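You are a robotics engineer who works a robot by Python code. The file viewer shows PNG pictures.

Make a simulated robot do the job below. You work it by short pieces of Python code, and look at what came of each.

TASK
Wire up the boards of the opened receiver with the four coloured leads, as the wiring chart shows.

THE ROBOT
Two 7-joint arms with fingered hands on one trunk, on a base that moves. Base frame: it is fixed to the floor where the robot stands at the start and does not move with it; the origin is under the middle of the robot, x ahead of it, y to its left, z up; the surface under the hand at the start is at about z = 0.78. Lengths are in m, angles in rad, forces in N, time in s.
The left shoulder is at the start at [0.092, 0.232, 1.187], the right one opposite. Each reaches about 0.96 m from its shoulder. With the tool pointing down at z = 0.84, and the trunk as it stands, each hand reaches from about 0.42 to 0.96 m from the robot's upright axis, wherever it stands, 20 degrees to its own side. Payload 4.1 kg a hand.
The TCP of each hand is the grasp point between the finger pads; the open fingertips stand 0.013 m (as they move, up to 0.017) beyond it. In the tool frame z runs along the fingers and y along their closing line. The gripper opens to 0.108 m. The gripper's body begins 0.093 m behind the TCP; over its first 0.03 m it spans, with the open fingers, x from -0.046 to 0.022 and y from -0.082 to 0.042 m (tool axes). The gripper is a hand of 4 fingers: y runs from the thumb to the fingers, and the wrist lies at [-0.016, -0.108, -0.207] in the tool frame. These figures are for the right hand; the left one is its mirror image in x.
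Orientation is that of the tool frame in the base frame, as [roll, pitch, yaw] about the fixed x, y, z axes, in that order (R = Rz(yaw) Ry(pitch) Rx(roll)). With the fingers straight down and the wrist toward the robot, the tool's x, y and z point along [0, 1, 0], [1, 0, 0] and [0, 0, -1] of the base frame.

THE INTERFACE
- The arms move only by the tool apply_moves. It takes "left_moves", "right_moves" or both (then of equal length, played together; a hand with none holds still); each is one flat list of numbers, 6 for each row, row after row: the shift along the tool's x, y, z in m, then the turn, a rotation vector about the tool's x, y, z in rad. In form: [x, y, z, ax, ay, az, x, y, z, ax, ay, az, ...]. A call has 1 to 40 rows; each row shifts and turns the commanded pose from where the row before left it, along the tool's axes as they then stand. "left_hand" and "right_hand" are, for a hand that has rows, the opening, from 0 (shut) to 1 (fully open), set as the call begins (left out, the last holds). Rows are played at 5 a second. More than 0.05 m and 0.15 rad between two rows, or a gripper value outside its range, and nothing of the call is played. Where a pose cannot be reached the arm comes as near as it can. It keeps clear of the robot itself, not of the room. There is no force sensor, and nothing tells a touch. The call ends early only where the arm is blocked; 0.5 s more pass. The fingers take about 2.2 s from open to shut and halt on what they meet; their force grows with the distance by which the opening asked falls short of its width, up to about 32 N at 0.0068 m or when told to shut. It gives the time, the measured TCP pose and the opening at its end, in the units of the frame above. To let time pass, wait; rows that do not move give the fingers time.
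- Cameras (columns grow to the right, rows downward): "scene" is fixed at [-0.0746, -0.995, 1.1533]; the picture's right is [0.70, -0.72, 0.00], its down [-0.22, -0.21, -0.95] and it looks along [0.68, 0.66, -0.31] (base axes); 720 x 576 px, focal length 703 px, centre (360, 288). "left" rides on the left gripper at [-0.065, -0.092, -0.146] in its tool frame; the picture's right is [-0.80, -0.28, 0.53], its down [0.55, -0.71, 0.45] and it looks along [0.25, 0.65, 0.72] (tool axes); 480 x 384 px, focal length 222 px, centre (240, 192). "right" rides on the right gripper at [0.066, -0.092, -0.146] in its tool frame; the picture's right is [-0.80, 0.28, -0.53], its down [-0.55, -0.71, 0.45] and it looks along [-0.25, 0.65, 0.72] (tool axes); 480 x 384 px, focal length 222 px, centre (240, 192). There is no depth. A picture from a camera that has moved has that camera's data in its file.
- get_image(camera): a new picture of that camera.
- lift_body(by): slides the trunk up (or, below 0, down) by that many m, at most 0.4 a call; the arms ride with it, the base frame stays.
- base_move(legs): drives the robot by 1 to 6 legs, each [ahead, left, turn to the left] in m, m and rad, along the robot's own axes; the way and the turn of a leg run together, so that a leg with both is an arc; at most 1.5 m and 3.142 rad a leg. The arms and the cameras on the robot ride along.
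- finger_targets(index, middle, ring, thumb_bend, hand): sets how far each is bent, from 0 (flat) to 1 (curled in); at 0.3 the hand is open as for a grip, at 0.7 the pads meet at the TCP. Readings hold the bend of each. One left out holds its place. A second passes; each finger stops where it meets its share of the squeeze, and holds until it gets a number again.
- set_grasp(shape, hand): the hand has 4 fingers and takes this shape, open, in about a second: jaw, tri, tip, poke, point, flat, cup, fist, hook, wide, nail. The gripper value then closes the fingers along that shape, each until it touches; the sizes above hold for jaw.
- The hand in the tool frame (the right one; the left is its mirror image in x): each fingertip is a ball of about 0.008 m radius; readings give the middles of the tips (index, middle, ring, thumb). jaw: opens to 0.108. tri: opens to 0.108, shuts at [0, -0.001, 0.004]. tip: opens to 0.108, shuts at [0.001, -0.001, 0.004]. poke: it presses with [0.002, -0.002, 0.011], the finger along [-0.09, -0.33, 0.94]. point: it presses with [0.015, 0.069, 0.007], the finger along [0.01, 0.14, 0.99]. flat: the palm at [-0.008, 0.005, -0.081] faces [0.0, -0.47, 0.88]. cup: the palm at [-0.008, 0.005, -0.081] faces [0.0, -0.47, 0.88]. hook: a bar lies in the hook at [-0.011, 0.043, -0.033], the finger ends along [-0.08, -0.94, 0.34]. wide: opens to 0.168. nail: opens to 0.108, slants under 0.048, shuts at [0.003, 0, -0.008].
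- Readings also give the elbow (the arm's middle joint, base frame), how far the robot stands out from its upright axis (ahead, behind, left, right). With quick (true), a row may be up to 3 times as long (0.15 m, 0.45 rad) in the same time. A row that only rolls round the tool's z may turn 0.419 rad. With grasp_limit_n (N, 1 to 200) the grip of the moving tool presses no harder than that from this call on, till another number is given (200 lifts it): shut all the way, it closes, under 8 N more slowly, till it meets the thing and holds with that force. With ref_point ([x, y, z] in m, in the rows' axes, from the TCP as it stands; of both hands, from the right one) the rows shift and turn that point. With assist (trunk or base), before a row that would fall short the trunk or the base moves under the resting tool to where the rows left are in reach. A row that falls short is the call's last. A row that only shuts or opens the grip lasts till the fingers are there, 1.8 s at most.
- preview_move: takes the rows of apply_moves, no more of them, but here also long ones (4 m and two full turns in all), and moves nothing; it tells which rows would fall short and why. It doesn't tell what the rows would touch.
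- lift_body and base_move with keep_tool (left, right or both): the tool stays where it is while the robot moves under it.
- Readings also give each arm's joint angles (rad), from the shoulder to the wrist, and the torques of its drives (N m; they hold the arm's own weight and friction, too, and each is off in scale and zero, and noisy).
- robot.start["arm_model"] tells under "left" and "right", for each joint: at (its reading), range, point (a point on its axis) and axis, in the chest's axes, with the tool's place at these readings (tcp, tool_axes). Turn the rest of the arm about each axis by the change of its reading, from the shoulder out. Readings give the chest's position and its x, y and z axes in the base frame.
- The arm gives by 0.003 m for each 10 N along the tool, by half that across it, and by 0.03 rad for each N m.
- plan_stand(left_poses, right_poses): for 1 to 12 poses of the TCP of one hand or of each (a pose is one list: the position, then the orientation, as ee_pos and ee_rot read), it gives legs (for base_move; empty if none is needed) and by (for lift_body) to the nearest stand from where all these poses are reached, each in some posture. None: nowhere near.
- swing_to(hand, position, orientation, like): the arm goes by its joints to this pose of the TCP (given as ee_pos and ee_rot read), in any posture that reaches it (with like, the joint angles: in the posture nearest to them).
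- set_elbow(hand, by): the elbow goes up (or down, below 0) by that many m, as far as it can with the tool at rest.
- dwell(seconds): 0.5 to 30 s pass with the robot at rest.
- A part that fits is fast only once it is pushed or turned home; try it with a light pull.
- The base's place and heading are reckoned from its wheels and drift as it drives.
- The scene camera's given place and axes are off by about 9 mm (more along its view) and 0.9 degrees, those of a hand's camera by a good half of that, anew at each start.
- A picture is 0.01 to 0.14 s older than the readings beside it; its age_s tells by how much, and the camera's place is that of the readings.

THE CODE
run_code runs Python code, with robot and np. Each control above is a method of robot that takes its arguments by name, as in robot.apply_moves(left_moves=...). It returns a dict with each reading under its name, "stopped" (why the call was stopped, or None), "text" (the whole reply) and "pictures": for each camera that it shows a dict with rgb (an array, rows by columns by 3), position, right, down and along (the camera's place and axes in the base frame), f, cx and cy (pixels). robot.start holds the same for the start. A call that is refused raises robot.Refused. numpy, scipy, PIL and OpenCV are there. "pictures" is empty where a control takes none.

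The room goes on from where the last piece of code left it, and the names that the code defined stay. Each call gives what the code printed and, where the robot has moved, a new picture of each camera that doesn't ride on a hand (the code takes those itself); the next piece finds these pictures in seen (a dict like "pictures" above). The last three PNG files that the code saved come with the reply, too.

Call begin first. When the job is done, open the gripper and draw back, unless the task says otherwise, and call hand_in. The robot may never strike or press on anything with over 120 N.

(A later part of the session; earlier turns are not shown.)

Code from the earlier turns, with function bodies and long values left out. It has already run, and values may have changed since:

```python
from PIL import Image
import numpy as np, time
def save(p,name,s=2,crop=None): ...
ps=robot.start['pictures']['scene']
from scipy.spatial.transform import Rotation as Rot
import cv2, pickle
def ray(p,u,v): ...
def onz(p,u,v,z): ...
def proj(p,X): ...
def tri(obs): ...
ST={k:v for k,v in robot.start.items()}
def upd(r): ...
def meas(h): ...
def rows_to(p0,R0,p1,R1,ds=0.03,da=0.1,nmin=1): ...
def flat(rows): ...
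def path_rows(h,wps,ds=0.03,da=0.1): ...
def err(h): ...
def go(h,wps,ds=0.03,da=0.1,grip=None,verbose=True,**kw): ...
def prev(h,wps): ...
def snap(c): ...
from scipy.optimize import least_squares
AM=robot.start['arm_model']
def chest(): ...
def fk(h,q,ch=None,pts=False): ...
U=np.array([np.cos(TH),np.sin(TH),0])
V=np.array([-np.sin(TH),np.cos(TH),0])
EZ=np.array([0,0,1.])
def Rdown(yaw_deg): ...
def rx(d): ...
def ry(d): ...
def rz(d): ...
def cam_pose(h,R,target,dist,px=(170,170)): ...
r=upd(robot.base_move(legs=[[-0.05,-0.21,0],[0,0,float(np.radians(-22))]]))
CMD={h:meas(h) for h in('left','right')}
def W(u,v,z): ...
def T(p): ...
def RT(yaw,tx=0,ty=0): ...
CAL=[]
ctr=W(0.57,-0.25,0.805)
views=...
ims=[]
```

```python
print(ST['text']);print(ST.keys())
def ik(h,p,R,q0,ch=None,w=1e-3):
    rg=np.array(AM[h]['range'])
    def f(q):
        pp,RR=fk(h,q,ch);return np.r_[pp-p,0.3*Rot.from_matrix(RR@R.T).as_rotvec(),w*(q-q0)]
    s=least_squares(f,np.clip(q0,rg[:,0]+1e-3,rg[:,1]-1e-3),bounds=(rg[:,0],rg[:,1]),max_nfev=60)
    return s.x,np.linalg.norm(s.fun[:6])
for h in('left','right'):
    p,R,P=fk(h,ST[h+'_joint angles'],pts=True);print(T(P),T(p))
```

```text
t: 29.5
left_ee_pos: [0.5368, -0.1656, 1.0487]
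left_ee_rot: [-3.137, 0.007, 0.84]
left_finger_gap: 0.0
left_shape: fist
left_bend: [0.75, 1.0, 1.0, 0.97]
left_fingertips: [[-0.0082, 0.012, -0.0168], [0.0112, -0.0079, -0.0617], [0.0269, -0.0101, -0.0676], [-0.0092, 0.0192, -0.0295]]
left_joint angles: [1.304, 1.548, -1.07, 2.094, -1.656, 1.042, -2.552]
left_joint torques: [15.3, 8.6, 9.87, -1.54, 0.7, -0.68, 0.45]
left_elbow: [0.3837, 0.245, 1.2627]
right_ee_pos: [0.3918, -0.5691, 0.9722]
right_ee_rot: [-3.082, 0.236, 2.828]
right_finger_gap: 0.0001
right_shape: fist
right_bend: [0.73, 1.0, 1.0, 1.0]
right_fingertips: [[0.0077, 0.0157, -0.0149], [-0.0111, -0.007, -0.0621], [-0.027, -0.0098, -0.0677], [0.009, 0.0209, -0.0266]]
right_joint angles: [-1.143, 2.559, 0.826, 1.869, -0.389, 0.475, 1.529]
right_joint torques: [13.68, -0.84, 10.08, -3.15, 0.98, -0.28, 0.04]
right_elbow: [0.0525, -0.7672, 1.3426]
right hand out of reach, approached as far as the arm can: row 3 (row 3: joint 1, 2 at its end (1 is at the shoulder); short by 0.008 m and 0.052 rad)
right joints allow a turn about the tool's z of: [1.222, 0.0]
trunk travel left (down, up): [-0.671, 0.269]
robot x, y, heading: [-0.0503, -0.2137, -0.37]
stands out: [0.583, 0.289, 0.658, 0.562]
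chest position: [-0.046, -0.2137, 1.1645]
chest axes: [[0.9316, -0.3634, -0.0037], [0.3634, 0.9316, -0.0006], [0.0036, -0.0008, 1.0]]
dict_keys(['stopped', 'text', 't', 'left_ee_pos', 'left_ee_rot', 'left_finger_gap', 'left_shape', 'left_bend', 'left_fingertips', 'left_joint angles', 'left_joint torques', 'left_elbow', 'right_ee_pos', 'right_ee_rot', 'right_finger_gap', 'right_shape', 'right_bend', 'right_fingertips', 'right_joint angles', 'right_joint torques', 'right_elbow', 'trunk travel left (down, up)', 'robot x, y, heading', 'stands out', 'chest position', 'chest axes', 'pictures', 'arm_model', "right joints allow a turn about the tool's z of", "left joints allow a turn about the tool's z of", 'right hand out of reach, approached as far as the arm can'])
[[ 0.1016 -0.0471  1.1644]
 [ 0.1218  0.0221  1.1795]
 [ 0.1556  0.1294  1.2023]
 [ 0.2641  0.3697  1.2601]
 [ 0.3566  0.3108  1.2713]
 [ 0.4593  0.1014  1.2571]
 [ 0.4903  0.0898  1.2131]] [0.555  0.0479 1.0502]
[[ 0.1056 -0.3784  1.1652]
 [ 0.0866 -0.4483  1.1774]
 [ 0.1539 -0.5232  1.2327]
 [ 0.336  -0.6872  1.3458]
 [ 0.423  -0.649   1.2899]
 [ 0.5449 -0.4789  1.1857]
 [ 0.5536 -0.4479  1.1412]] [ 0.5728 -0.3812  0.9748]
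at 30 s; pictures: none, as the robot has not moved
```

```python
def rodr(a,t):
    K=np.array([[0,-a[2],a[1]],[a[2],0,-a[0]],[-a[1],a[0],0]]);return np.eye(3)+np.sin(t)*K+(1-np.cos(t))*K@K
AX={h:np.array(AM[h]['axis'])/np.linalg.norm(AM[h]['axis'],axis=1)[:,None] for h in AM};PT={h:np.array(AM[h]['point']) for h in AM}
def fkj(h,q,ch):
    m=AM[h];cp,cR=ch;R=cR.copy();t=cp.copy();P=np.zeros((7,3));A=np.zeros((7,3))
    for i in range(7):
        pt=PT[h][i];P[i]=R@pt+t;A[i]=R@AX[h][i]
        Ri=rodr(AX[h][i],q[i]-m['at'][i]);t=t+R@(pt-Ri@pt);R=R@Ri
    p=R@np.array(m['tcp'])+t;Rt=R@np.array(m['tool_axes']).T
    J=np.vstack([np.cross(A,p-P).T,0.3*A.T]);return p,Rt,J,P
def ik(h,p,R,q0,ch=None,center=0.0,it=60):
    ch=ch or chest();rg=np.array(AM[h]['range']);q=np.clip(np.array(q0,float),rg[:,0],rg[:,1])
    for k in range(it):
        pp,RR,J,P=fkj(h,q,ch);e=np.r_[p-pp,0.3*cv2.Rodrigues(R@RR.T)[0].ravel()]
        Jp=J.T@np.linalg.inv(J@J.T+1e-4*np.eye(6));dq=Jp@e
        if center and k<it-8:
            g=1/(q-rg[:,0]+0.05)**2-1/(rg[:,1]-q+0.05)**2;n=(np.eye(7)-Jp@J)@g;dq+=center*n/max(1,np.linalg.norm(n))
        elif np.linalg.norm(e)<1e-4: break
        dq*=min(1,0.4/np.abs(dq).max());q=np.clip(q+dq,rg[:,0],rg[:,1])
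    return q,np.linalg.norm(e),np.minimum(q-rg[:,0],rg[:,1]-q).min(),P
def sols(h,p,R,ch=None,n=12,seed=0):
    rng=np.random.default_rng(seed);rg=np.array(AM[h]['range']);out=[]
    for i in range(n):
        q0=rng.uniform(rg[:,0]*0.7,rg[:,1]*0.7);q0[0]=rng.uniform(0,2);q0[1]=rng.uniform(0.3,2);q0[2]=rng.uniform(-1.5,0.5);q0[3]=1.5
        q,e,m,P=ik(h,p,R,q0,ch,0.08,50)
        if e<1e-3 and not any(np.abs(q-o[1]).max()<0.4 for o in out): out.append((m,q,P))
    return sorted(out,key=lambda o:-o[0])
cp,cR=chest()
tests={'R pick near(P)':('right',W(.479,-.446,.79),RT(90,0,35)),'R pick far(N)':('right',W(.75,-.454,.79),RT(90,0,-55)),'R pick farY(N)':('right',W(.86,-.44,.79),RT(90,0,-55)),
'R ins robot side':('right',W(.59,-.29,.82),RT(90,0,-55)),'R ins chart side':('right',W(.59,-.29,.82),RT(90,0,35)),
'L pick near':('left',W(.479,-.446,.79),RT(-90,0,-35)),'L ins robot side':('left',W(.547,-.215,.82),RT(-90,0,55)),'L ins chart side':('left',W(.494,-.166,.82),RT(-90,0,-35))}
for k,(h,p,R) in tests.items():
    print(k,'z',T(R[:,2]).round(2),'x',T(R[:,0]).round(2))
    for dz in(0,0.1,0.2):
        s=sols(h,p,R,(cp+dz*EZ,cR),8)
        print('   ',dz,[(round(m,2),list(q.round(1)),list(T(P[3]).round(2))) for m,q,P in s[:2]].__repr__().replace('np.float64',''))
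```

```text
R pick near(P) z [-0.57 -0.   -0.82] x [-0.82 -0.    0.57]
    0 [((0.79), [(1.0), (1.1), (-1.5), (1.5), (-0.8), (1.2), (1.9)], [(0.37), (-0.73), (1.1)]), ((0.67), [(0.8), (1.1), (-1.0), (1.8), (2.1), (-1.3), (-0.7)], [(0.34), (-0.74), (1.06)])]
    0.1 [((0.81), [(0.9), (0.9), (-1.5), (1.2), (-0.8), (1.2), (1.8)], [(0.37), (-0.7), (1.13)]), ((0.7), [(0.7), (0.9), (-1.0), (1.6), (2.0), (-1.3), (-0.8)], [(0.35), (-0.71), (1.1)])]
    0.2 [((0.78), [(0.8), (0.7), (-1.5), (0.9), (-0.8), (1.2), (1.6)], [(0.37), (-0.65), (1.16)]), ((0.68), [(0.6), (0.7), (-1.1), (1.3), (1.9), (-1.3), (-1.0)], [(0.35), (-0.66), (1.14)])]
R pick far(N) z [ 0.82 -0.   -0.57] x [-0.57 -0.   -0.82]
    0 [((1.09), [(0.6), (1.0), (-0.9), (1.4), (-1.1), (0.3), (1.0)], [(0.31), (-0.73), (0.99)]), ((1.01), [(0.7), (1.0), (-1.2), (1.5), (-0.6), (0.1), (0.5)], [(0.32), (-0.74), (1.02)])]
    0.1 [((1.15), [(0.6), (0.9), (-1.1), (1.4), (-0.0), (0.1), (-0.1)], [(0.31), (-0.7), (1.05)]), ((1.15), [(0.4), (0.7), (-0.8), (1.2), (-0.9), (0.3), (0.5)], [(0.29), (-0.68), (1.01)])]
    0.2 [((1.0), [(0.5), (0.7), (-1.1), (1.0), (0.1), (0.3), (-0.4)], [(0.31), (-0.64), (1.1)]), ((0.83), [(0.4), (0.5), (-0.8), (0.9), (-0.6), (0.4), (0.0)], [(0.29), (-0.61), (1.07)])]
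R pick farY(N) z [ 0.82 -0.   -0.57] x [-0.57 -0.   -0.82]
    0 [((1.1), [(1.0), (0.9), (-1.5), (1.2), (0.4), (0.1), (-0.2)], [(0.41), (-0.67), (1.05)]), ((1.09), [(0.9), (0.8), (-1.3), (1.1), (-0.1), (0.2), (0.2)], [(0.4), (-0.67), (1.03)])]
    0.1 [((0.87), [(0.9), (0.7), (-1.4), (0.9), (0.4), (0.3), (-0.3)], [(0.41), (-0.62), (1.08)]), ((0.77), [(0.8), (0.6), (-1.2), (0.8), (-0.1), (0.4), (-0.0)], [(0.4), (-0.61), (1.06)])]
    0.2 []
R ins robot side z [ 0.82 -0.   -0.57] x [-0.57 -0.   -0.82]
    0 [((0.43), [(0.2), (0.5), (-0.3), (2.1), (-2.4), (0.9), (1.8)], [(0.2), (-0.61), (0.83)]), ((0.36), [(0.7), (1.0), (-1.5), (2.2), (-0.3), (-0.7), (0.3)], [(0.34), (-0.72), (1.01)])]
    0.1 [((0.62), [(0.5), (0.8), (-1.3), (1.9), (-0.5), (-0.5), (0.2)], [(0.28), (-0.69), (1.02)]), ((0.52), [(0.1), (0.4), (-0.4), (1.8), (-2.3), (0.7), (1.5)], [(0.16), (-0.59), (0.91)])]
    0.2 [((1.0), [(0.4), (0.7), (-1.3), (1.5), (-1.0), (-0.3), (0.7)], [(0.28), (-0.66), (1.09)]), ((0.96), [(0.3), (0.6), (-1.1), (1.6), (-0.7), (-0.2), (0.2)], [(0.23), (-0.64), (1.05)])]
R ins chart side z [-0.57 -0.   -0.82] x [-0.82 -0.    0.57]
    0 [((0.75), [(1.2), (0.7), (-1.6), (1.1), (-0.6), (1.3), (2.0)], [(0.47), (-0.59), (1.09)]), ((0.61), [(1.0), (0.7), (-1.0), (1.4), (2.1), (-1.4), (-0.6)], [(0.45), (-0.6), (1.05)])]
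    0.1 [((0.73), [(1.1), (0.5), (-1.6), (0.8), (-0.6), (1.3), (1.9)], [(0.46), (-0.55), (1.13)]), ((0.62), [(1.0), (0.5), (-1.0), (1.2), (2.0), (-1.4), (-0.8)], [(0.44), (-0.56), (1.1)])]
    0.2 [((0.56), [(0.9), (0.3), (-1.0), (0.7), (1.8), (-1.5), (-1.0)], [(0.44), (-0.48), (1.15)]), ((0.2), [(1.0), (0.2), (-2.1), (0.2), (-0.1), (1.4), (1.6)], [(0.44), (-0.46), (1.15)])]
L pick near z [-0.57  0.   -0.82] x [ 0.82 -0.   -0.57]
    0 [((0.5), [(1.2), (0.1), (-1.2), (1.3), (1.8), (-1.1), (-0.2)], [(0.46), (-0.03), (1.01)]), ((0.5), [(1.4), (0.1), (-1.8), (1.0), (-0.4), (0.9), (2.3)], [(0.48), (-0.05), (1.07)])]
    0.1 [((0.37), [(1.0), (-0.0), (-1.2), (1.0), (1.8), (-1.1), (-0.5)], [(0.43), (-0.07), (1.07)]), ((0.34), [(1.2), (-0.1), (-1.8), (0.6), (-0.5), (1.0), (2.1)], [(0.44), (-0.09), (1.09)])]
    0.2 []
L ins robot side z [ 0.82 -0.   -0.57] x [ 0.57 -0.    0.82]
    0 [((0.32), [(0.7), (0.7), (-1.5), (2.2), (-0.3), (-0.9), (0.1)], [(0.35), (0.23), (0.94)]), ((0.19), [(0.1), (0.2), (-0.4), (2.1), (-2.7), (1.1), (1.7)], [(0.16), (0.08), (0.79)])]
    0.1 [((0.58), [(0.5), (0.6), (-1.4), (1.9), (-0.4), (-0.7), (0.0)], [(0.28), (0.21), (0.97)]), ((0.29), [(-0.1), (0.1), (-0.4), (1.9), (-2.6), (0.8), (1.4)], [(0.1), (0.06), (0.88)])]
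    0.2 [((0.9), [(0.3), (0.5), (-1.3), (1.6), (-0.7), (-0.4), (0.2)], [(0.23), (0.18), (1.03)]), ((0.51), [(-0.1), (0.2), (-0.5), (1.6), (-2.4), (0.5), (1.2)], [(0.11), (0.07), (0.98)])]
L ins chart side z [-0.57  0.   -0.82] x [ 0.82 -0.   -0.57]
    0 [((0.82), [(1.2), (0.8), (-1.7), (1.5), (-0.7), (1.0), (2.2)], [(0.45), (0.2), (1.1)]), ((0.73), [(1.0), (0.7), (-1.1), (1.8), (2.0), (-1.2), (-0.4)], [(0.42), (0.21), (1.03)])]
    0.1 [((0.93), [(1.1), (0.6), (-1.6), (1.2), (-0.7), (1.0), (2.1)], [(0.44), (0.18), (1.13)]), ((0.82), [(0.9), (0.6), (-1.1), (1.6), (1.9), (-1.2), (-0.5)], [(0.41), (0.19), (1.08)])]
    0.2 [((0.88), [(0.9), (0.5), (-1.6), (0.9), (-0.8), (1.1), (1.9)], [(0.42), (0.13), (1.16)]), ((0.8), [(0.8), (0.5), (-1.1), (1.3), (1.8), (-1.2), (-0.7)], [(0.39), (0.14), (1.13)])]
at 30 s; pictures: none, as the robot has not moved
```

```python
class Short(Exception): pass
def resync(h): CMD[h]=meas(h)
def chk(r,hs):
    bad=[l for l in r['text'].split('\n') if 'reach' in l or 'blocked' in l or 'short' in l]
    if r['stopped'] or bad:
        for h in hs: resync(h)
        print(bad,r['stopped']);raise Short()
def rep(h):
    e=err(h);print(h,'uvz',T(meas(h)[0]),'err',np.round(T(e[0]),1),'deg',np.round(T(e[1]),2),'gap',ST[h+'_finger_gap'],'q',np.round(ST[h+'_joint angles'],2))
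def go(h,wps,ds=0.03,da=0.1,grip=None,verbose=True,**kw):
    rows,p,R=path_rows(h,wps,ds,da)
    for i in range(0,len(rows),40):
        a={h+'_moves':flat(rows[i:i+40])}
        if grip is not None: a[h+'_hand']=grip
        r=upd(robot.apply_moves(**a,**kw));chk(r,[h])
    CMD[h]=(p,R)
    if verbose: rep(h)
    return r
def settle(h,n=2,tol=0.4,verbose=False):
    # close the loop on the measured pose
    for i in range(n):
        e=err(h)
        if np.linalg.norm(e[0])<tol and np.linalg.norm(e[1])<0.25: break
        tgt=CMD[h];CMD[h]=meas(h);go(h,[tgt],verbose=False)
    if verbose: rep(h)
def swing(h,p,R,like=None):
    a=dict(hand=h,position=[float(x) for x in p],orientation=[float(x) for x in Rot.from_matrix(R).as_euler('xyz')])
    if like is not None: a['like']=[float(x) for x in like]
    r=upd(robot.swing_to(**a));CMD[h]=(np.array(p),R);rep(h);return r
resync('right')
go('right',[(meas('right')[0]+0.05*EZ,meas('right')[1]@rz(15))])
upd(robot.lift_body(by=0.05));resync('left');resync('right')
p=W(0.56,-0.40,1.03);R=RT(70,0,-10)
for s in sols('right',p,R): print(s[0],s[1],T(s[2][3]))
```

```text
right uvz [ 0.5738 -0.3811  1.0216] err [-2.6 -0.2 -0.6] deg [0.06 0.06 0.09] gap 0.0001 q [-0.95  2.5   0.72  1.97 -0.42  0.35  1.83]
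0.35975942263356187 [ 1.5988  1.4237 -1.7085  2.0267 -1.2737  0.5728  2.6422] [ 0.3268 -0.7583  1.3337]
0.11972525529122269 [ 0.7247  1.1506 -0.5339  2.3935  1.3443 -1.2323 -0.0031] [ 0.3214 -0.7652  1.1283]
0.07535152578058657 [-1.0114  2.4903  0.6851  1.9948 -0.5067  0.2648  1.9971] [ 0.3073 -0.7009  1.4127]
0.05258416662008614 [ 2.2121 -0.3167  2.513   2.3923  1.9529  1.7074  0.2873] [ 0.3959 -0.1889  1.3494]
at 32 s; pictures: scene
```

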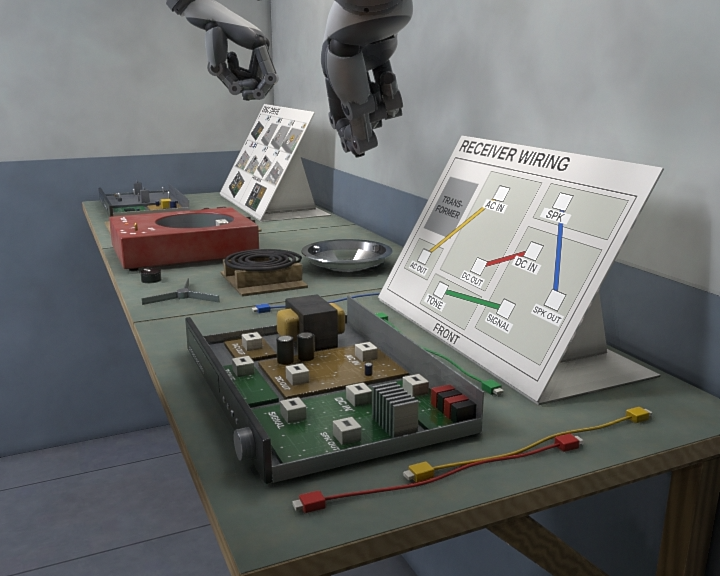

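```python
p=W(0.60,-0.42,1.0);R=RT(90,0,-20)
ss=sols('right',p,R)
for s in ss: print(s[0],s[1],T(s[2][3]))
q,e,m,P=ik('right',p,R,[1.0,1.2,-1.5,1.9,-0.8,0.3,1.3]);print(q,e,m)
try:
    r=swing('right',p,R,q)
except robot.Refused as ex: print(ex)
```

```text
0.6493495285642554 [ 1.0234  1.3362 -1.0821  1.8639 -1.2488  0.7949  2.0449] [ 0.3248 -0.7766  1.2196]
0.26311439926382185 [ 0.7613  1.2367 -0.6738  2.2502  1.5025 -1.0011 -0.5884] [ 0.3117 -0.7775  1.1551]
0.0999071135413181 [ 2.0622 -0.2347  2.4657  2.2416  1.9265  1.7862 -0.1022] [ 0.4349 -0.2264  1.3224]
0.023279841238962984 [-1.0785  2.5424  0.5933  1.9828  0.2446  0.2746  0.8221] [ 0.3257 -0.6923  1.4011]
[ 1.5406  1.3989 -1.8269  1.9094 -0.8765  0.4786  1.7767] 3.0047111390575044e-07 0.6038978190273347
right uvz [ 0.6016 -0.4199  0.9997] err [ 1.6  0.1 -0.3] deg [-0.09  0.12 -0.24] gap 0.0001 q [ 1.51  1.4  -1.78  1.92 -0.93  0.49  1.83]
at 37 s; pictures: scene
```

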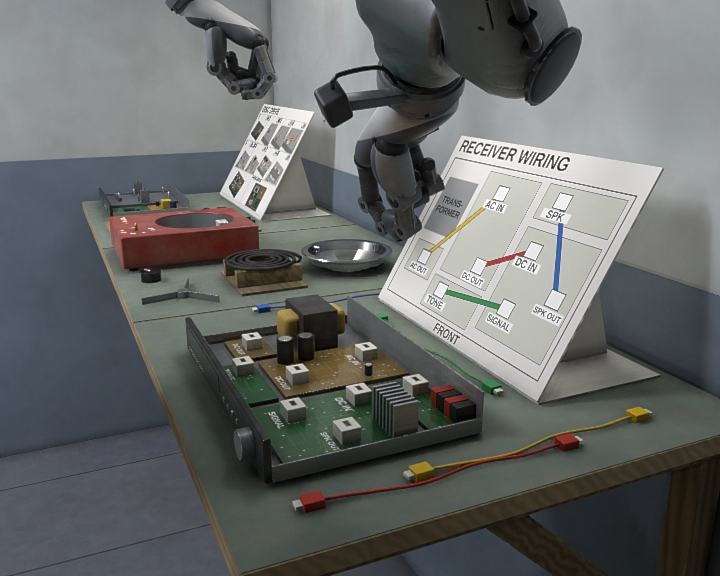

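```python
def mosaic(pics,name,s=1.5,cols=2):
    ims=[p['rgb'] if isinstance(p,dict) else p for p in pics]
    while len(ims)%cols: ims.append(np.zeros_like(ims[0]))
    m=np.vstack([np.hstack(ims[i:i+cols]) for i in range(0,len(ims),cols)])
    Image.fromarray(m).resize((int(m.shape[1]*s),int(m.shape[0]*s)),Image.LANCZOS).save(name)
vs=[(W(.62,-.30,.90),RT(90,0,-30)),(W(.60,-.27,.90),RT(90,15,0)),(W(.60,-.25,.91),RT(90,0,30)),(W(.62,-.22,.92),RT(70,30,10))]
new=[]
for p,R in vs:
    go('right',[(p,R)]);a=snap('right');CAL.append(a);new.append(a)
mosaic(new,'r.png')
```

```text
right uvz [ 0.6209 -0.3021  0.9025] err [ 0.9 -2.1  2.5] deg [ 0.03  0.21 -0.02] gap 0.0001 q [ 1.84  0.85 -2.42  1.87 -1.13 -0.25  2.23]
right uvz [ 0.5995 -0.2713  0.8999] err [-0.5 -1.3 -0.1] deg [-0.1  -0.11 -0.04] gap 0.0001 q [ 1.74  0.75 -2.11  1.59 -0.83  0.56  2.24]
right uvz [ 0.5996 -0.2504  0.9096] err [-0.4 -0.4 -0.4] deg [0.03 0.14 0.18] gap 0.0001 q [ 1.44  0.7  -1.87  1.22 -0.38  1.08  1.97]
right uvz [ 0.6184 -0.2206  0.9184] err [-1.6 -0.6 -1.6] deg [-0.11 -0.2  -0.09] gap 0.0001 q [ 1.84  0.48 -2.22  1.3  -0.63  0.82  2.66]
at 45 s; pictures: scene, r.png
```

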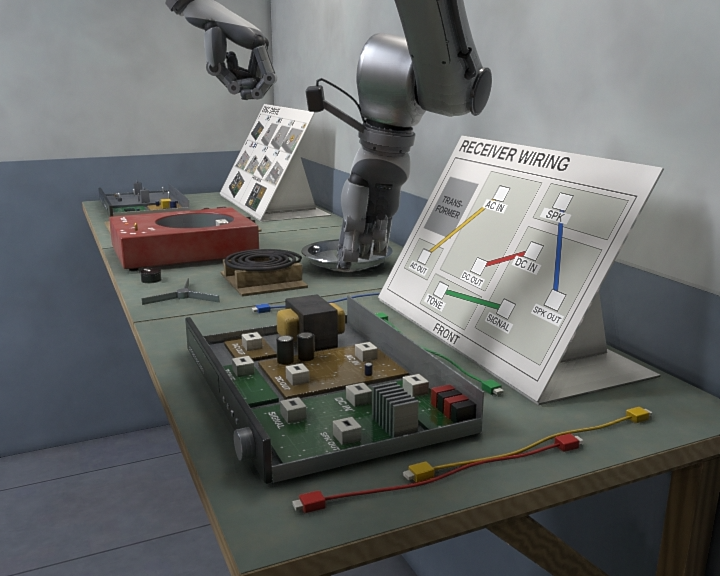

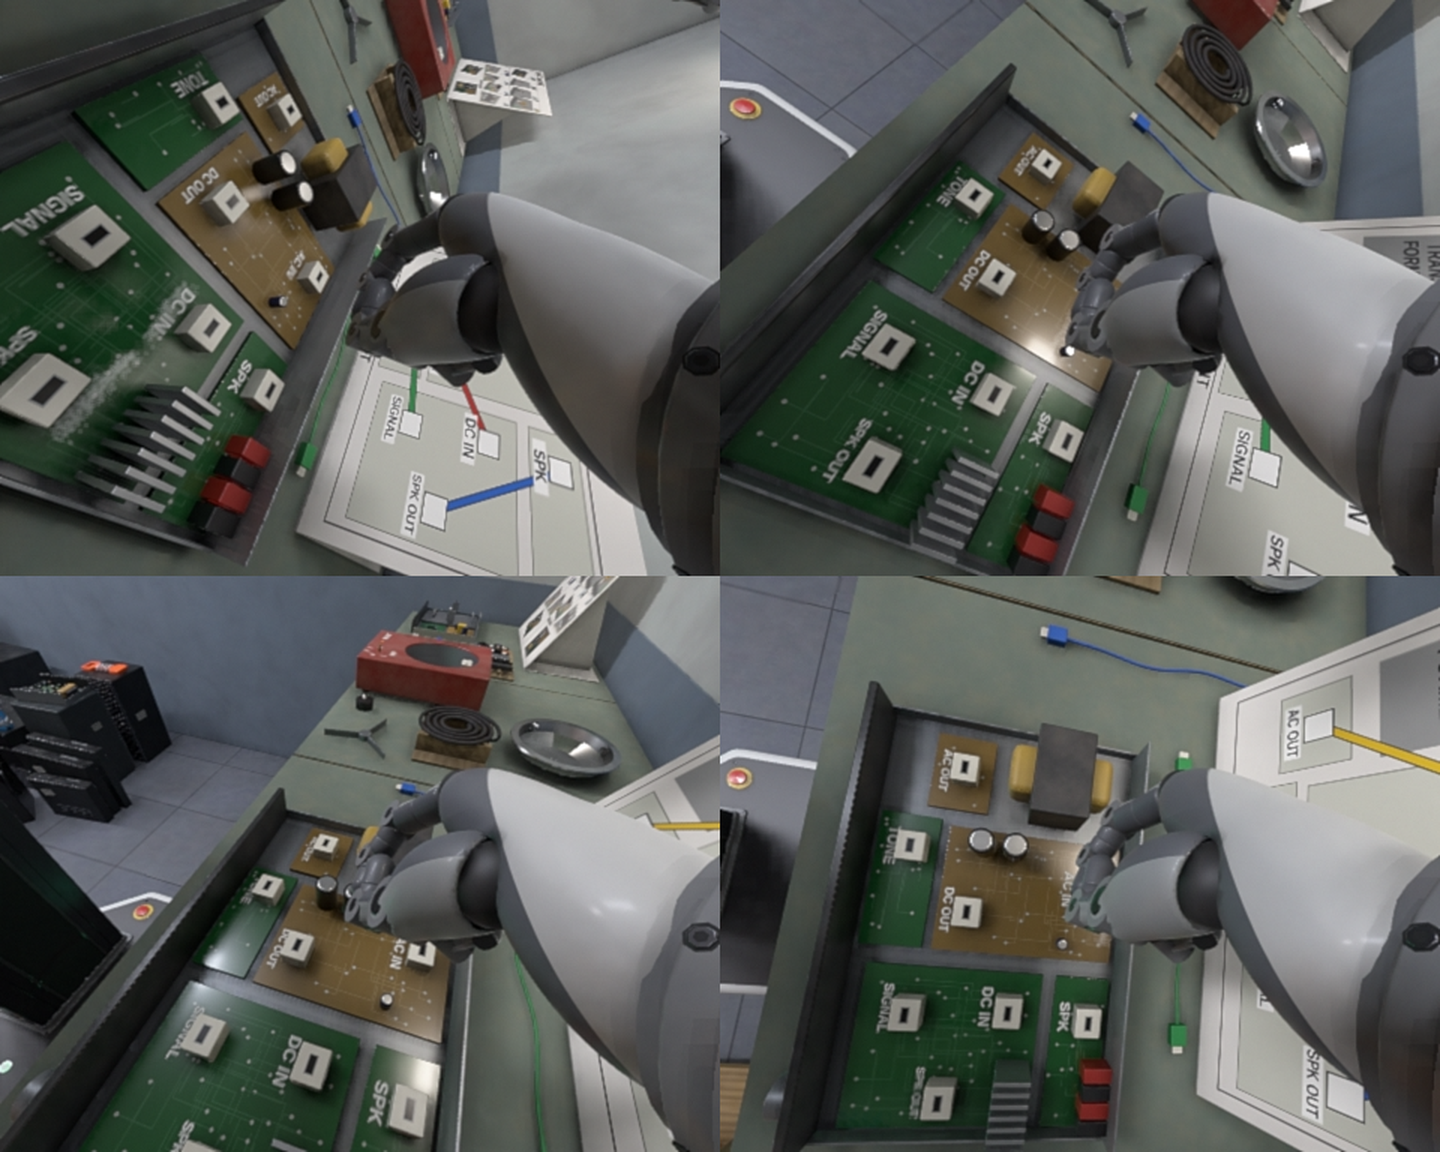

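```python
go('right',[(W(.60,-.50,1.0),RT(90,0,-10))])
p=W(0.58,0.0,1.02);R=RT(-90,0,20)
q,e,m,P=ik('left',p,R,[1.5,1.4,-1.8,1.9,-0.9,0.5,1.8]);print(q,e,m)
try:
    r=swing('left',p,R,q)
except robot.Refused as ex: print(ex)
```

```text
right uvz [ 0.6012 -0.5013  1.0012] err [ 1.2 -1.3  1.2] deg [-0.09 -0.03  0.06] gap 0.0001 q [ 1.52  1.47 -1.86  1.75 -0.64  0.76  1.54]
[ 1.5626  1.4259 -1.792   1.9547 -0.9192  0.5203  1.8354] 7.506373239268399e-06 0.558550316194421
left uvz [ 0.5795 -0.0021  1.0201] err [-0.5 -2.1  0.1] deg [0.03 0.29 0.24] gap 0.0 q [ 1.53  1.44 -1.75  1.96 -0.95  0.54  1.86]
at 53 s; pictures: scene
```

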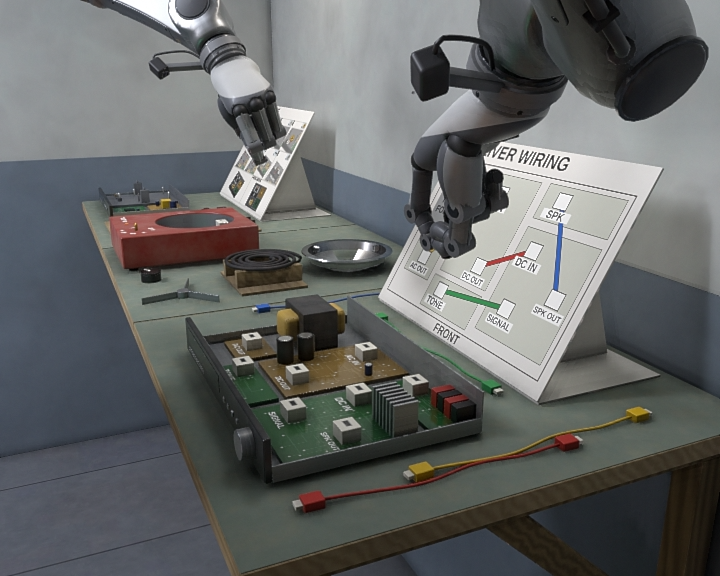

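```python
vs=[(W(.63,-.17,.92),RT(-90,0,30)),(W(.61,-.19,.91),RT(-90,15,0)),(W(.60,-.20,.91),RT(-90,0,-30)),(W(.62,-.24,.92),RT(-70,30,-10)),(W(.61,-.27,.91),RT(-105,20,0)),(W(.60,-.2,.92),RT(-50,20,10))]
new=[]
for p,R in vs:
    go('left',[(p,R)]);a=snap('left');CAL.append(a);new.append(a)
mosaic(new,'l.png',1.1,3)
```

```text
left uvz [ 0.6264 -0.1723  0.9175] err [-3.6 -2.3 -2.5] deg [0.23 0.03 0.24] gap 0.0 q [ 1.94  0.69 -2.46  1.83 -1.05 -0.28  2.32]
left uvz [ 0.6102 -0.1898  0.909 ] err [ 0.2  0.2 -1. ] deg [-0.18  0.06 -0.23] gap 0.0 q [ 1.74  0.66 -2.06  1.51 -0.81  0.61  2.25]
left uvz [ 0.6009 -0.2012  0.9091] err [ 0.9 -1.2 -0.9] deg [-0.08  0.08 -0.01] gap 0.0 q [ 1.44  0.62 -1.85  1.17 -0.39  1.08  2.  ]
left uvz [ 0.6204 -0.2402  0.9201] err [ 0.4 -0.2  0.1] deg [ 0.04 -0.17  0.06] gap 0.0 q [ 1.84  0.39 -2.18  1.22 -0.62  0.86  2.67]
left uvz [ 0.6104 -0.2703  0.9091] err [ 0.4 -0.3 -0.9] deg [ 0.15  0.02 -0.07] gap 0.0 q [ 1.77  0.42 -2.01  1.31 -0.79  0.78  2.11]
left uvz [ 0.5993 -0.1992  0.9197] err [-0.7  0.8 -0.3] deg [-0.16  0.09  0.28] gap 0.0 q [ 0.83  0.25 -0.46  1.69 -2.55  1.89  3.02]
at 66 s; pictures: scene, l.png
```

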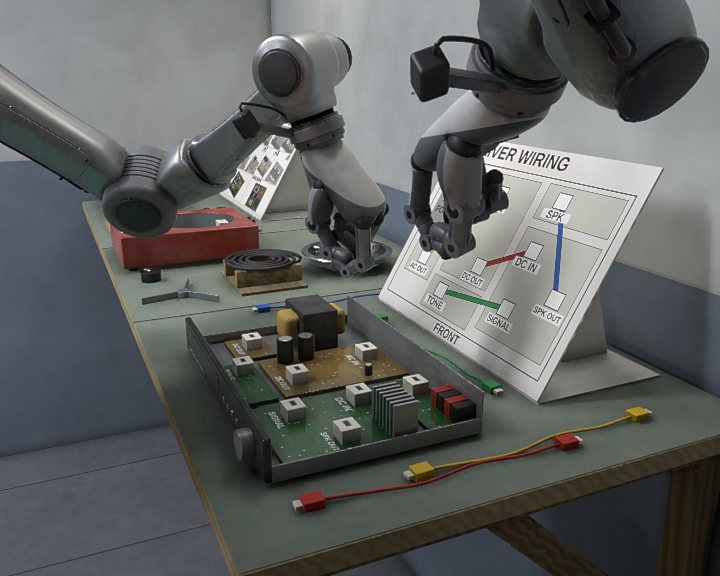

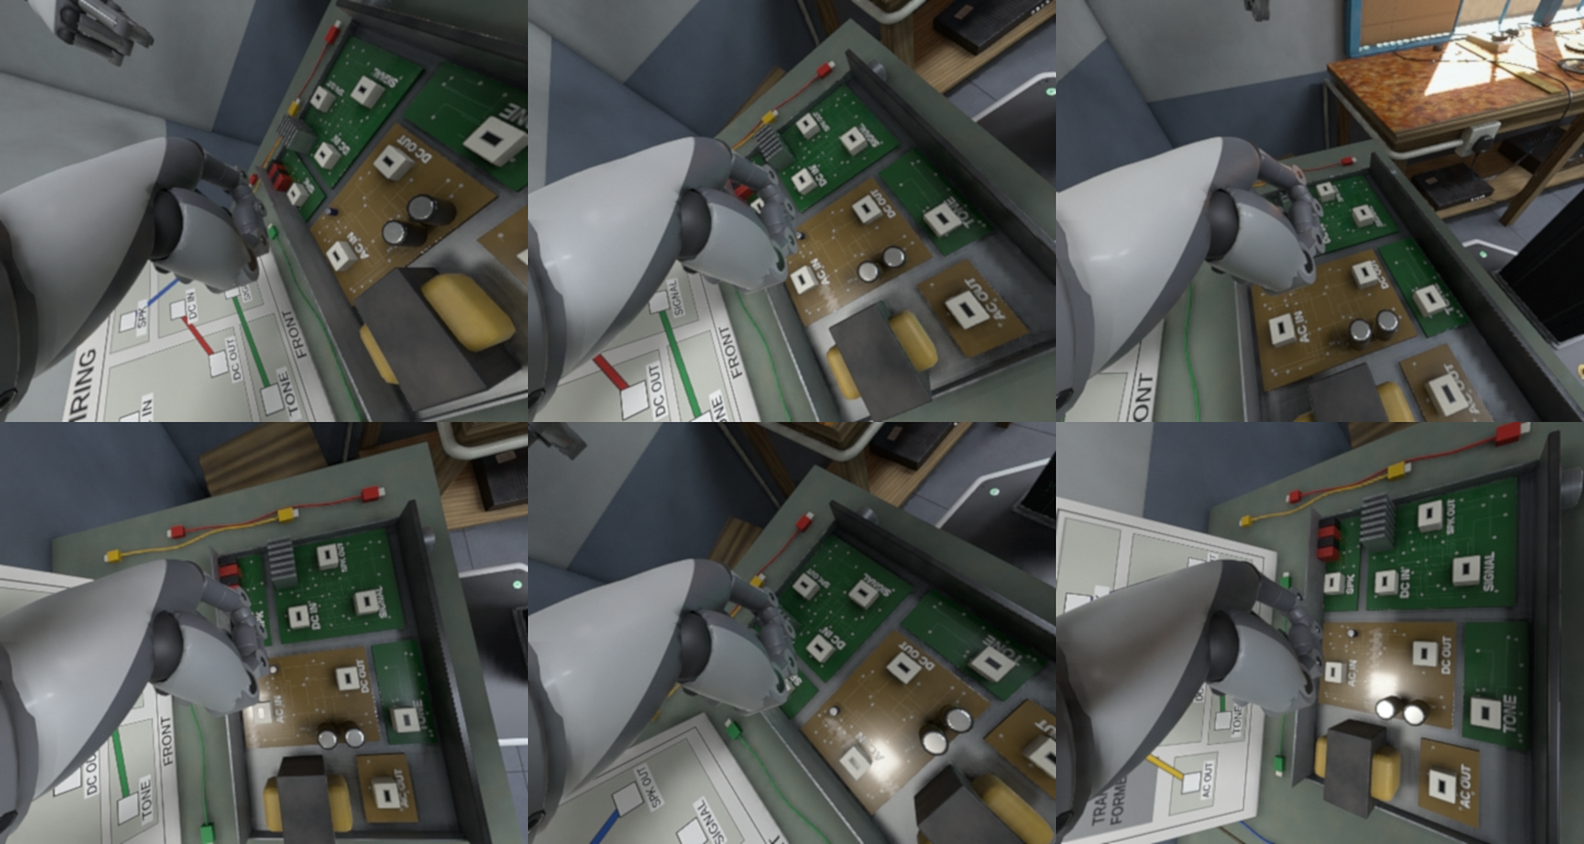

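```python
print(T(np.array(ST['left_elbow'])))
go('left',[(W(.60,-.15,.98),RT(-85,15,10))]);print(T(np.array(ST['left_elbow'])))
r=upd(robot.set_elbow(hand='left',by=0.15));print(T(np.array(ST['left_elbow'])));rep('left')
```

```text
[0.4199 0.0657 0.9851]
left uvz [ 0.601  -0.1498  0.9789] err [ 1.   0.2 -1.1] deg [ 0.12 -0.25  0.21] gap 0.0 q [ 0.87  0.45 -0.42  1.73 -2.11  1.8   2.5 ]
[0.4254 0.1367 1.0227]
[0.4542 0.2096 1.1806]
left uvz [ 0.6006 -0.15    0.9789] err [ 0.6 -0.  -1.1] deg [ 0.29 -0.36 -0.16] gap 0.0 q [ 1.24  0.8  -1.06  1.71 -1.68  1.25  2.68]
at 70 s; pictures: scene
```

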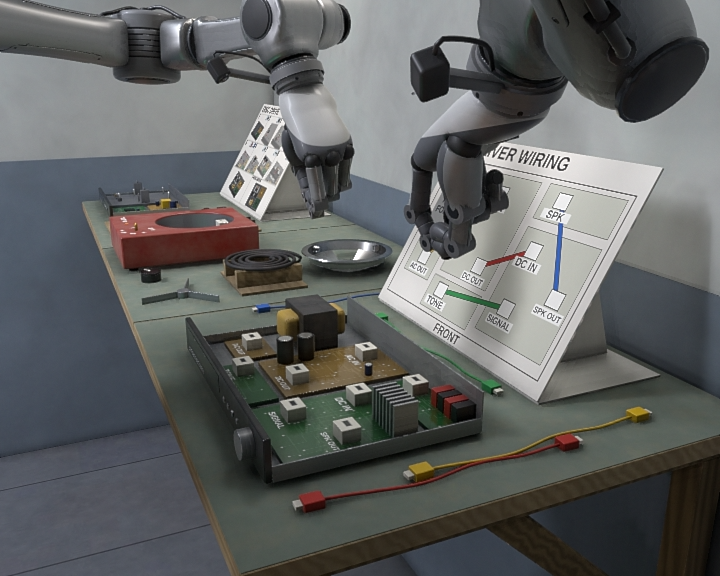

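```python
from scipy import ndimage as ndi
COR={c:np.zeros(6) for c in('left','right','scene')};K1={c:0. for c in COR};FS={c:1. for c in COR}
def cam(p,cor=None):
    c=COR[p['cam']] if cor is None else cor
    R=np.array([p['right'],p['down'],p['along']]).T
    return np.array(p['position'])+R@c[:3],R@cv2.Rodrigues(np.array(c[3:6]))[0]
def proj(p,X,cor=None,k1=None,fs=None):
    o,R=cam(p,cor);Y=(np.asarray(X,float)-o)@R;xy=Y[...,:2]/Y[...,2:]
    k1=K1[p['cam']] if k1 is None else k1;fs=FS[p['cam']] if fs is None else fs
    xy=xy*(1+k1*(xy**2).sum(-1,keepdims=True))
    return xy*p['f']*fs+[p['cx'],p['cy']]
def ray(p,u,v):
    o,R=cam(p);xd=np.array([u-p['cx'],v-p['cy']])/(p['f']*FS[p['cam']]);xy=xd.copy()
    for i in range(8): xy=xd/(1+K1[p['cam']]*(xy@xy))
    d=R@np.r_[xy,1];return o,d/np.linalg.norm(d)
def rect(p,c,e1,e2,w,h,res):
    # image with right=e1, down=e2
    a=(np.arange(int(w/res))+0.5)*res-w/2;b=(np.arange(int(h/res))+0.5)*res-h/2
    X=c+a[None,:,None]*e1+b[:,None,None]*e2
    uv=(proj(p,X)-0.5).astype(np.float32)
    return cv2.remap(p['rgb'],uv[...,0],uv[...,1],cv2.INTER_CUBIC),X
def top(p,c,w=0.04,h=None,res=0.0002): return rect(p,c,-V,-U,w,h or w,res)
SOCK={'ACOUT':W(.526,-.092,.8057),'TONE':W(.494,-.166,.8057),'DCOUT':W(.547,-.215,.8057),'ACIN':W(.65,-.185,.8057),'DCIN':W(.592,-.293,.8057),'SIG':W(.513,-.299,.8057),'SPKOUT':W(.548,-.363,.8057),'SPK':W(.661,-.297,.8057)}
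sc=snap('scene');sc0=dict(ps);sc0['cam']='scene'
def sheet(pics,w=0.05,res=0.0005):
    return np.vstack([np.hstack([top(p,X,w,res=res)[0] for p in pics]) for X in SOCK.values()])
Image.fromarray(sheet(CAL+[sc0])).save('c.png')
```

```text
at 70 s; pictures: c.png
```

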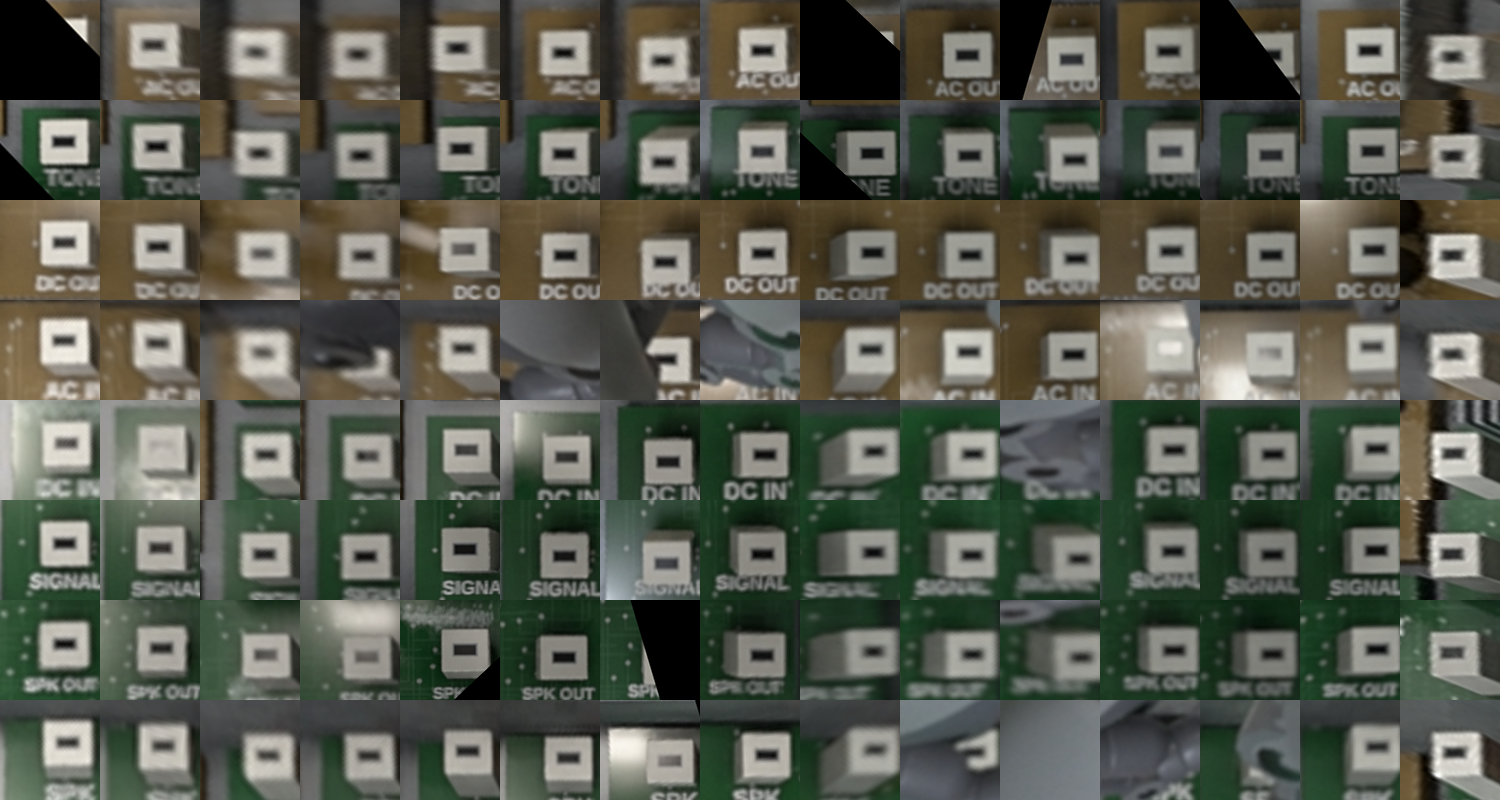

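```python
def find_slot(p,X,w=0.05,res=0.00025):
    im,G=top(p,X,w,res=res);g=im.astype(np.float32).mean(2)
    n=lambda m:int(round(m/res))
    t=np.ones((n(.017),n(.021)),np.float32);cy,cx=t.shape[0]//2,t.shape[1]//2
    t[cy-n(.00275):cy+n(.00275),cx-n(.00575):cx+n(.00575)]=0;t=cv2.GaussianBlur(t,(0,0),0.0008/res)
    m=cv2.matchTemplate(g,t,cv2.TM_CCOEFF_NORMED);_,mx,_,loc=cv2.minMaxLoc(m)
    x,y=loc
    if x==0 or y==0 or x==m.shape[1]-1 or y==m.shape[0]-1: return None,0
    dx=(m[y,x-1]-m[y,x+1])/(2*(m[y,x-1]-2*m[y,x]+m[y,x+1]));dy=(m[y-1,x]-m[y+1,x])/(2*(m[y-1,x]-2*m[y,x]+m[y+1,x]))
    a=(x+dx+cx)*res-w/2;b=(y+dy+cy)*res-w/2
    pat=g[y:y+t.shape[0],x:x+t.shape[1]]
    if pat.min()<1 or pat.max()-pat.min()<50: return None,0
    return proj(p,X-a*V-b*U),mx
OBS=[]
for i,p in enumerate(CAL+[sc0]):
    s=''
    for k,X in SOCK.items():
        uv,q=find_slot(p,X);s+=' %.2f'%q
        if q>0.85: OBS.append((p,k,uv))
    print(i,p['cam'],s)
KS=list(SOCK)
def bundle(dist=False,arm=False):
    def unpack(x):
        cor={'left':x[0:6],'right':x[6:12],'scene':x[12:18]};P={k:x[18+3*i:21+3*i] for i,k in enumerate(KS)}
        return cor,P,dict(left=x[42],right=x[43],scene=0),dict(left=1+x[44],right=1+x[45],scene=1),x[46:49]
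    def f(x):
        cor,P,k1,fs,off=unpack(x);r=[]
        for p,k,uv in OBS: r+=list((proj(p,P[k]+(off if p['cam']=='left' else 0),cor[p['cam']],k1[p['cam']],fs[p['cam']])-uv)/0.4)
        zs=np.array([P[k][2] for k in KS])
        pri=np.r_[x[0:3]/.005,x[3:6]/.01,x[6:9]/.005,x[9:12]/.01,x[12:15]/.015,x[15:18]/.02,(zs-zs.mean())/0.0003,x[42:44]/(0.05 if dist else 1e-6),x[44:46]/(0.02 if dist else 1e-6),off/(0.003 if arm else 1e-7)]
        return np.r_[r,pri]
    x0=np.r_[np.zeros(18),np.concatenate([SOCK[k] for k in KS]),np.zeros(7)]
    s=least_squares(f,x0,loss='soft_l1',x_scale=0.001);res=s.fun[:2*len(OBS)].reshape(-1,2)*0.4
    return unpack(s.x),res
for d,a in((0,0),(1,0),(0,1),(1,1)):
    (cor,P,k1,fs,off),res=bundle(d,a);print(d,a,'rms',np.sqrt((res**2).mean()),k1,fs,off);print({c:cor[c] for c in cor}); print(T(P['DCIN']))
```

```text
0 right  0.00 0.99 0.99 0.99 0.99 0.99 0.98 0.99
1 right  0.99 0.98 0.99 0.98 0.00 0.99 0.99 0.98
2 right  0.94 0.97 0.98 0.95 0.98 0.99 0.99 0.97
3 right  0.96 0.97 0.98 0.52 0.99 0.99 0.99 0.98
4 right  0.98 0.99 0.99 0.98 0.98 0.99 0.98 0.98
5 right  0.98 0.99 0.98 0.00 0.98 0.99 0.99 0.99
6 right  0.98 0.98 0.99 0.56 0.99 0.99 0.00 0.97
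7 right  0.99 0.99 0.99 0.00 0.99 0.00 0.99 0.99
8 left  0.00 0.99 0.99 0.99 0.97 0.98 0.96 0.96
9 left  0.99 0.99 0.99 0.99 0.98 0.98 0.97 0.55
10 left  0.99 0.99 0.98 0.99 0.76 0.00 0.00 0.00
11 left  0.99 0.99 0.99 0.55 0.99 0.99 0.98 0.57
12 left  0.00 0.99 0.99 0.94 0.98 0.99 0.98 0.59
13 left  0.99 0.99 0.98 0.99 0.98 0.99 0.98 0.97
14 scene  0.94 0.96 0.97 0.96 0.97 0.98 0.98 0.98
0 0 rms 0.5107683298578769 {'left': np.float64(1.5548463553672176e-10), 'right': np.float64(-1.789894856857227e-11), 'scene': 0} {'left': np.float64(0.9999999997412745), 'right': np.float64(0.9999999999343797), 'scene': 1} [0. 0. 0.]
{'left': array([-0.0013,  0.0022, -0.0034, -0.0008, -0.0023, -0.0039]), 'right': array([ 0.0033, -0.0024, -0.0059, -0.0094, -0.0011, -0.0204]), 'scene': array([ 0.0054,  0.0033, -0.0135,  0.0049,  0.0001, -0.0034])}
[ 0.5927 -0.3036  0.8076]
1 0 rms 0.512493779324375 {'left': np.float64(-0.0003901578886557326), 'right': np.float64(6.484097427301176e-05), 'scene': 0} {'left': np.float64(0.9906950439165557), 'right': np.float64(0.9993238907591571), 'scene': 1} [0. 0. 0.]
{'left': array([-0.0007,  0.0017, -0.0015, -0.0023, -0.005 , -0.0029]), 'right': array([ 0.0032, -0.0024, -0.0059, -0.0096, -0.0006, -0.0199]), 'scene': array([ 0.0048,  0.0034, -0.0135,  0.0051,  0.0008, -0.0032])}
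[ 0.5927 -0.3037  0.8077]
0 1 rms 0.48669209372469785 {'left': np.float64(1.5604683160202588e-10), 'right': np.float64(1.5371369855072393e-10), 'scene': 0} {'left': np.float64(0.9999999998270945), 'right': np.float64(1.0000000000063833), 'scene': 1} [ 0.001   0.0015 -0.    ]
{'left': array([-0.0016,  0.0031, -0.0033, -0.0002, -0.0014, -0.0037]), 'right': array([ 0.0023, -0.0019, -0.006 , -0.0092,  0.0019, -0.0198]), 'scene': array([ 0.005 ,  0.0035, -0.0125,  0.0052,  0.0007, -0.0032])}
[ 0.5926 -0.3042  0.8081]
1 1 rms 0.48676796646794546 {'left': np.float64(0.0039532562887377165), 'right': np.float64(0.002962314227994239), 'scene': 0} {'left': np.float64(0.9959581329797765), 'right': np.float64(1.0018711332970696), 'scene': 1} [ 0.0009  0.0015 -0.    ]
{'left': array([-0.0013,  0.0027, -0.0029, -0.0011, -0.0029, -0.0029]), 'right': array([ 0.0025, -0.0018, -0.0068, -0.0093,  0.0013, -0.0192]), 'scene': array([ 0.0045,  0.0037, -0.0124,  0.0054,  0.0014, -0.003 ])}
[ 0.5926 -0.3044  0.8082]
at 70 s; pictures: none, as the robot has not moved
```

```python
def bundle2(sp=0.0005,sr=0.002):
    ids=[id(p) for p in CAL];N=len(ids)
    def unpack(x):
        cor={'left':x[0:6],'right':x[6:12],'scene':x[12:18]};P={k:x[18+3*i:21+3*i] for i,k in enumerate(KS)}
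        return cor,P,x[42:].reshape(N,6)
    def f(x):
        cor,P,d=unpack(x);r=[]
        for p,k,uv in OBS:
            X=P[k]
            if p['cam']!='scene':
                e=d[ids.index(id(p))];c=p['tcp'][0];X=X-e[:3]-np.cross(e[3:],X-c)
            r+=list((proj(p,X,cor[p['cam']])-uv)/0.12)
        zs=np.array([P[k][2] for k in KS])
        pri=np.r_[x[0:3]/.005,x[3:6]/.01,x[6:9]/.005,x[9:12]/.01,x[12:15]/.015,x[15:18]/.02,(zs-zs.mean())/0.0002,(d[:,:3]/sp).ravel(),(d[:,3:]/sr).ravel()]
        return np.r_[r,pri]
    x0=np.r_[cor0['left'],cor0['right'],cor0['scene'],np.concatenate([P0[k] for k in KS]),np.zeros(6*N)]
    s=least_squares(f,x0,loss='soft_l1',x_scale=0.001,max_nfev=25);res=s.fun[:2*len(OBS)].reshape(-1,2)*0.12
    return unpack(s.x),res
(cor0,P0,_,_,_),_=bundle(0,0)
(cor,P,d),res=bundle2();print('rms',np.sqrt((res**2).mean()));print(cor)
for p,e in zip(CAL,d): print(p['cam'],(T(e[:3])*1000).round(2),np.degrees(T(e[3:])).round(2))
for k in KS: print(k,T(P[k]))
COR.update({c:np.array(v) for c,v in cor.items()});SOCK={k:np.array(v) for k,v in P.items()}
Image.fromarray(sheet(CAL+[sc0],0.04,0.0004)).save('c.png')
```

```text
rms 0.03851102905111768
{'left': array([-0.0013,  0.0022, -0.0021,  0.0006, -0.0016, -0.0048]), 'right': array([ 0.0031,  0.0011, -0.0046, -0.0019, -0.0023, -0.0143]), 'scene': array([ 0.006 ,  0.0051, -0.0102,  0.0062, -0.0006, -0.0021])}
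right [-0.23 -0.28  0.35] [ 0.   -0.02 -0.07]
right [-0.21 -0.61 -0.5 ] [-0.1   0.05 -0.08]
right [ 0.33 -0.22 -0.1 ] [ 0.01 -0.02 -0.01]
right [ 1.    0.69 -0.49] [-0.02 -0.   -0.01]
right [-1.15  0.42 -0.19] [-0.03  0.05  0.02]
right [ 0.15 -0.2   0.73] [ 0.   -0.    0.07]
right [1.14 1.36 0.21] [ 0.08 -0.04 -0.04]
right [-0.7  0.3  0.2] [0.04 0.04 0.05]
left [ 0.12 -0.04 -0.21] [-0.01  0.    0.01]
left [ 0.32 -0.88 -0.14] [-0.06 -0.01  0.03]
left [1.36 0.29 0.19] [ 0.01 -0.08 -0.1 ]
left [-1.02 -0.63  0.06] [0.01 0.05 0.03]
left [0.38 0.31 1.18] [-0.04  0.    0.02]
left [-0.42  0.36 -1.23] [0.01 0.03 0.01]
ACOUT [ 0.5249 -0.1004  0.8075]
TONE [ 0.493  -0.1756  0.8075]
DCOUT [ 0.5466 -0.2248  0.8076]
ACIN [ 0.6509 -0.1935  0.8076]
DCIN [ 0.5925 -0.3039  0.8075]
SIG [ 0.5128 -0.31    0.8075]
SPKOUT [ 0.5486 -0.3743  0.8075]
SPK [ 0.6625 -0.308   0.8076]
at 70 s; pictures: c.png
```

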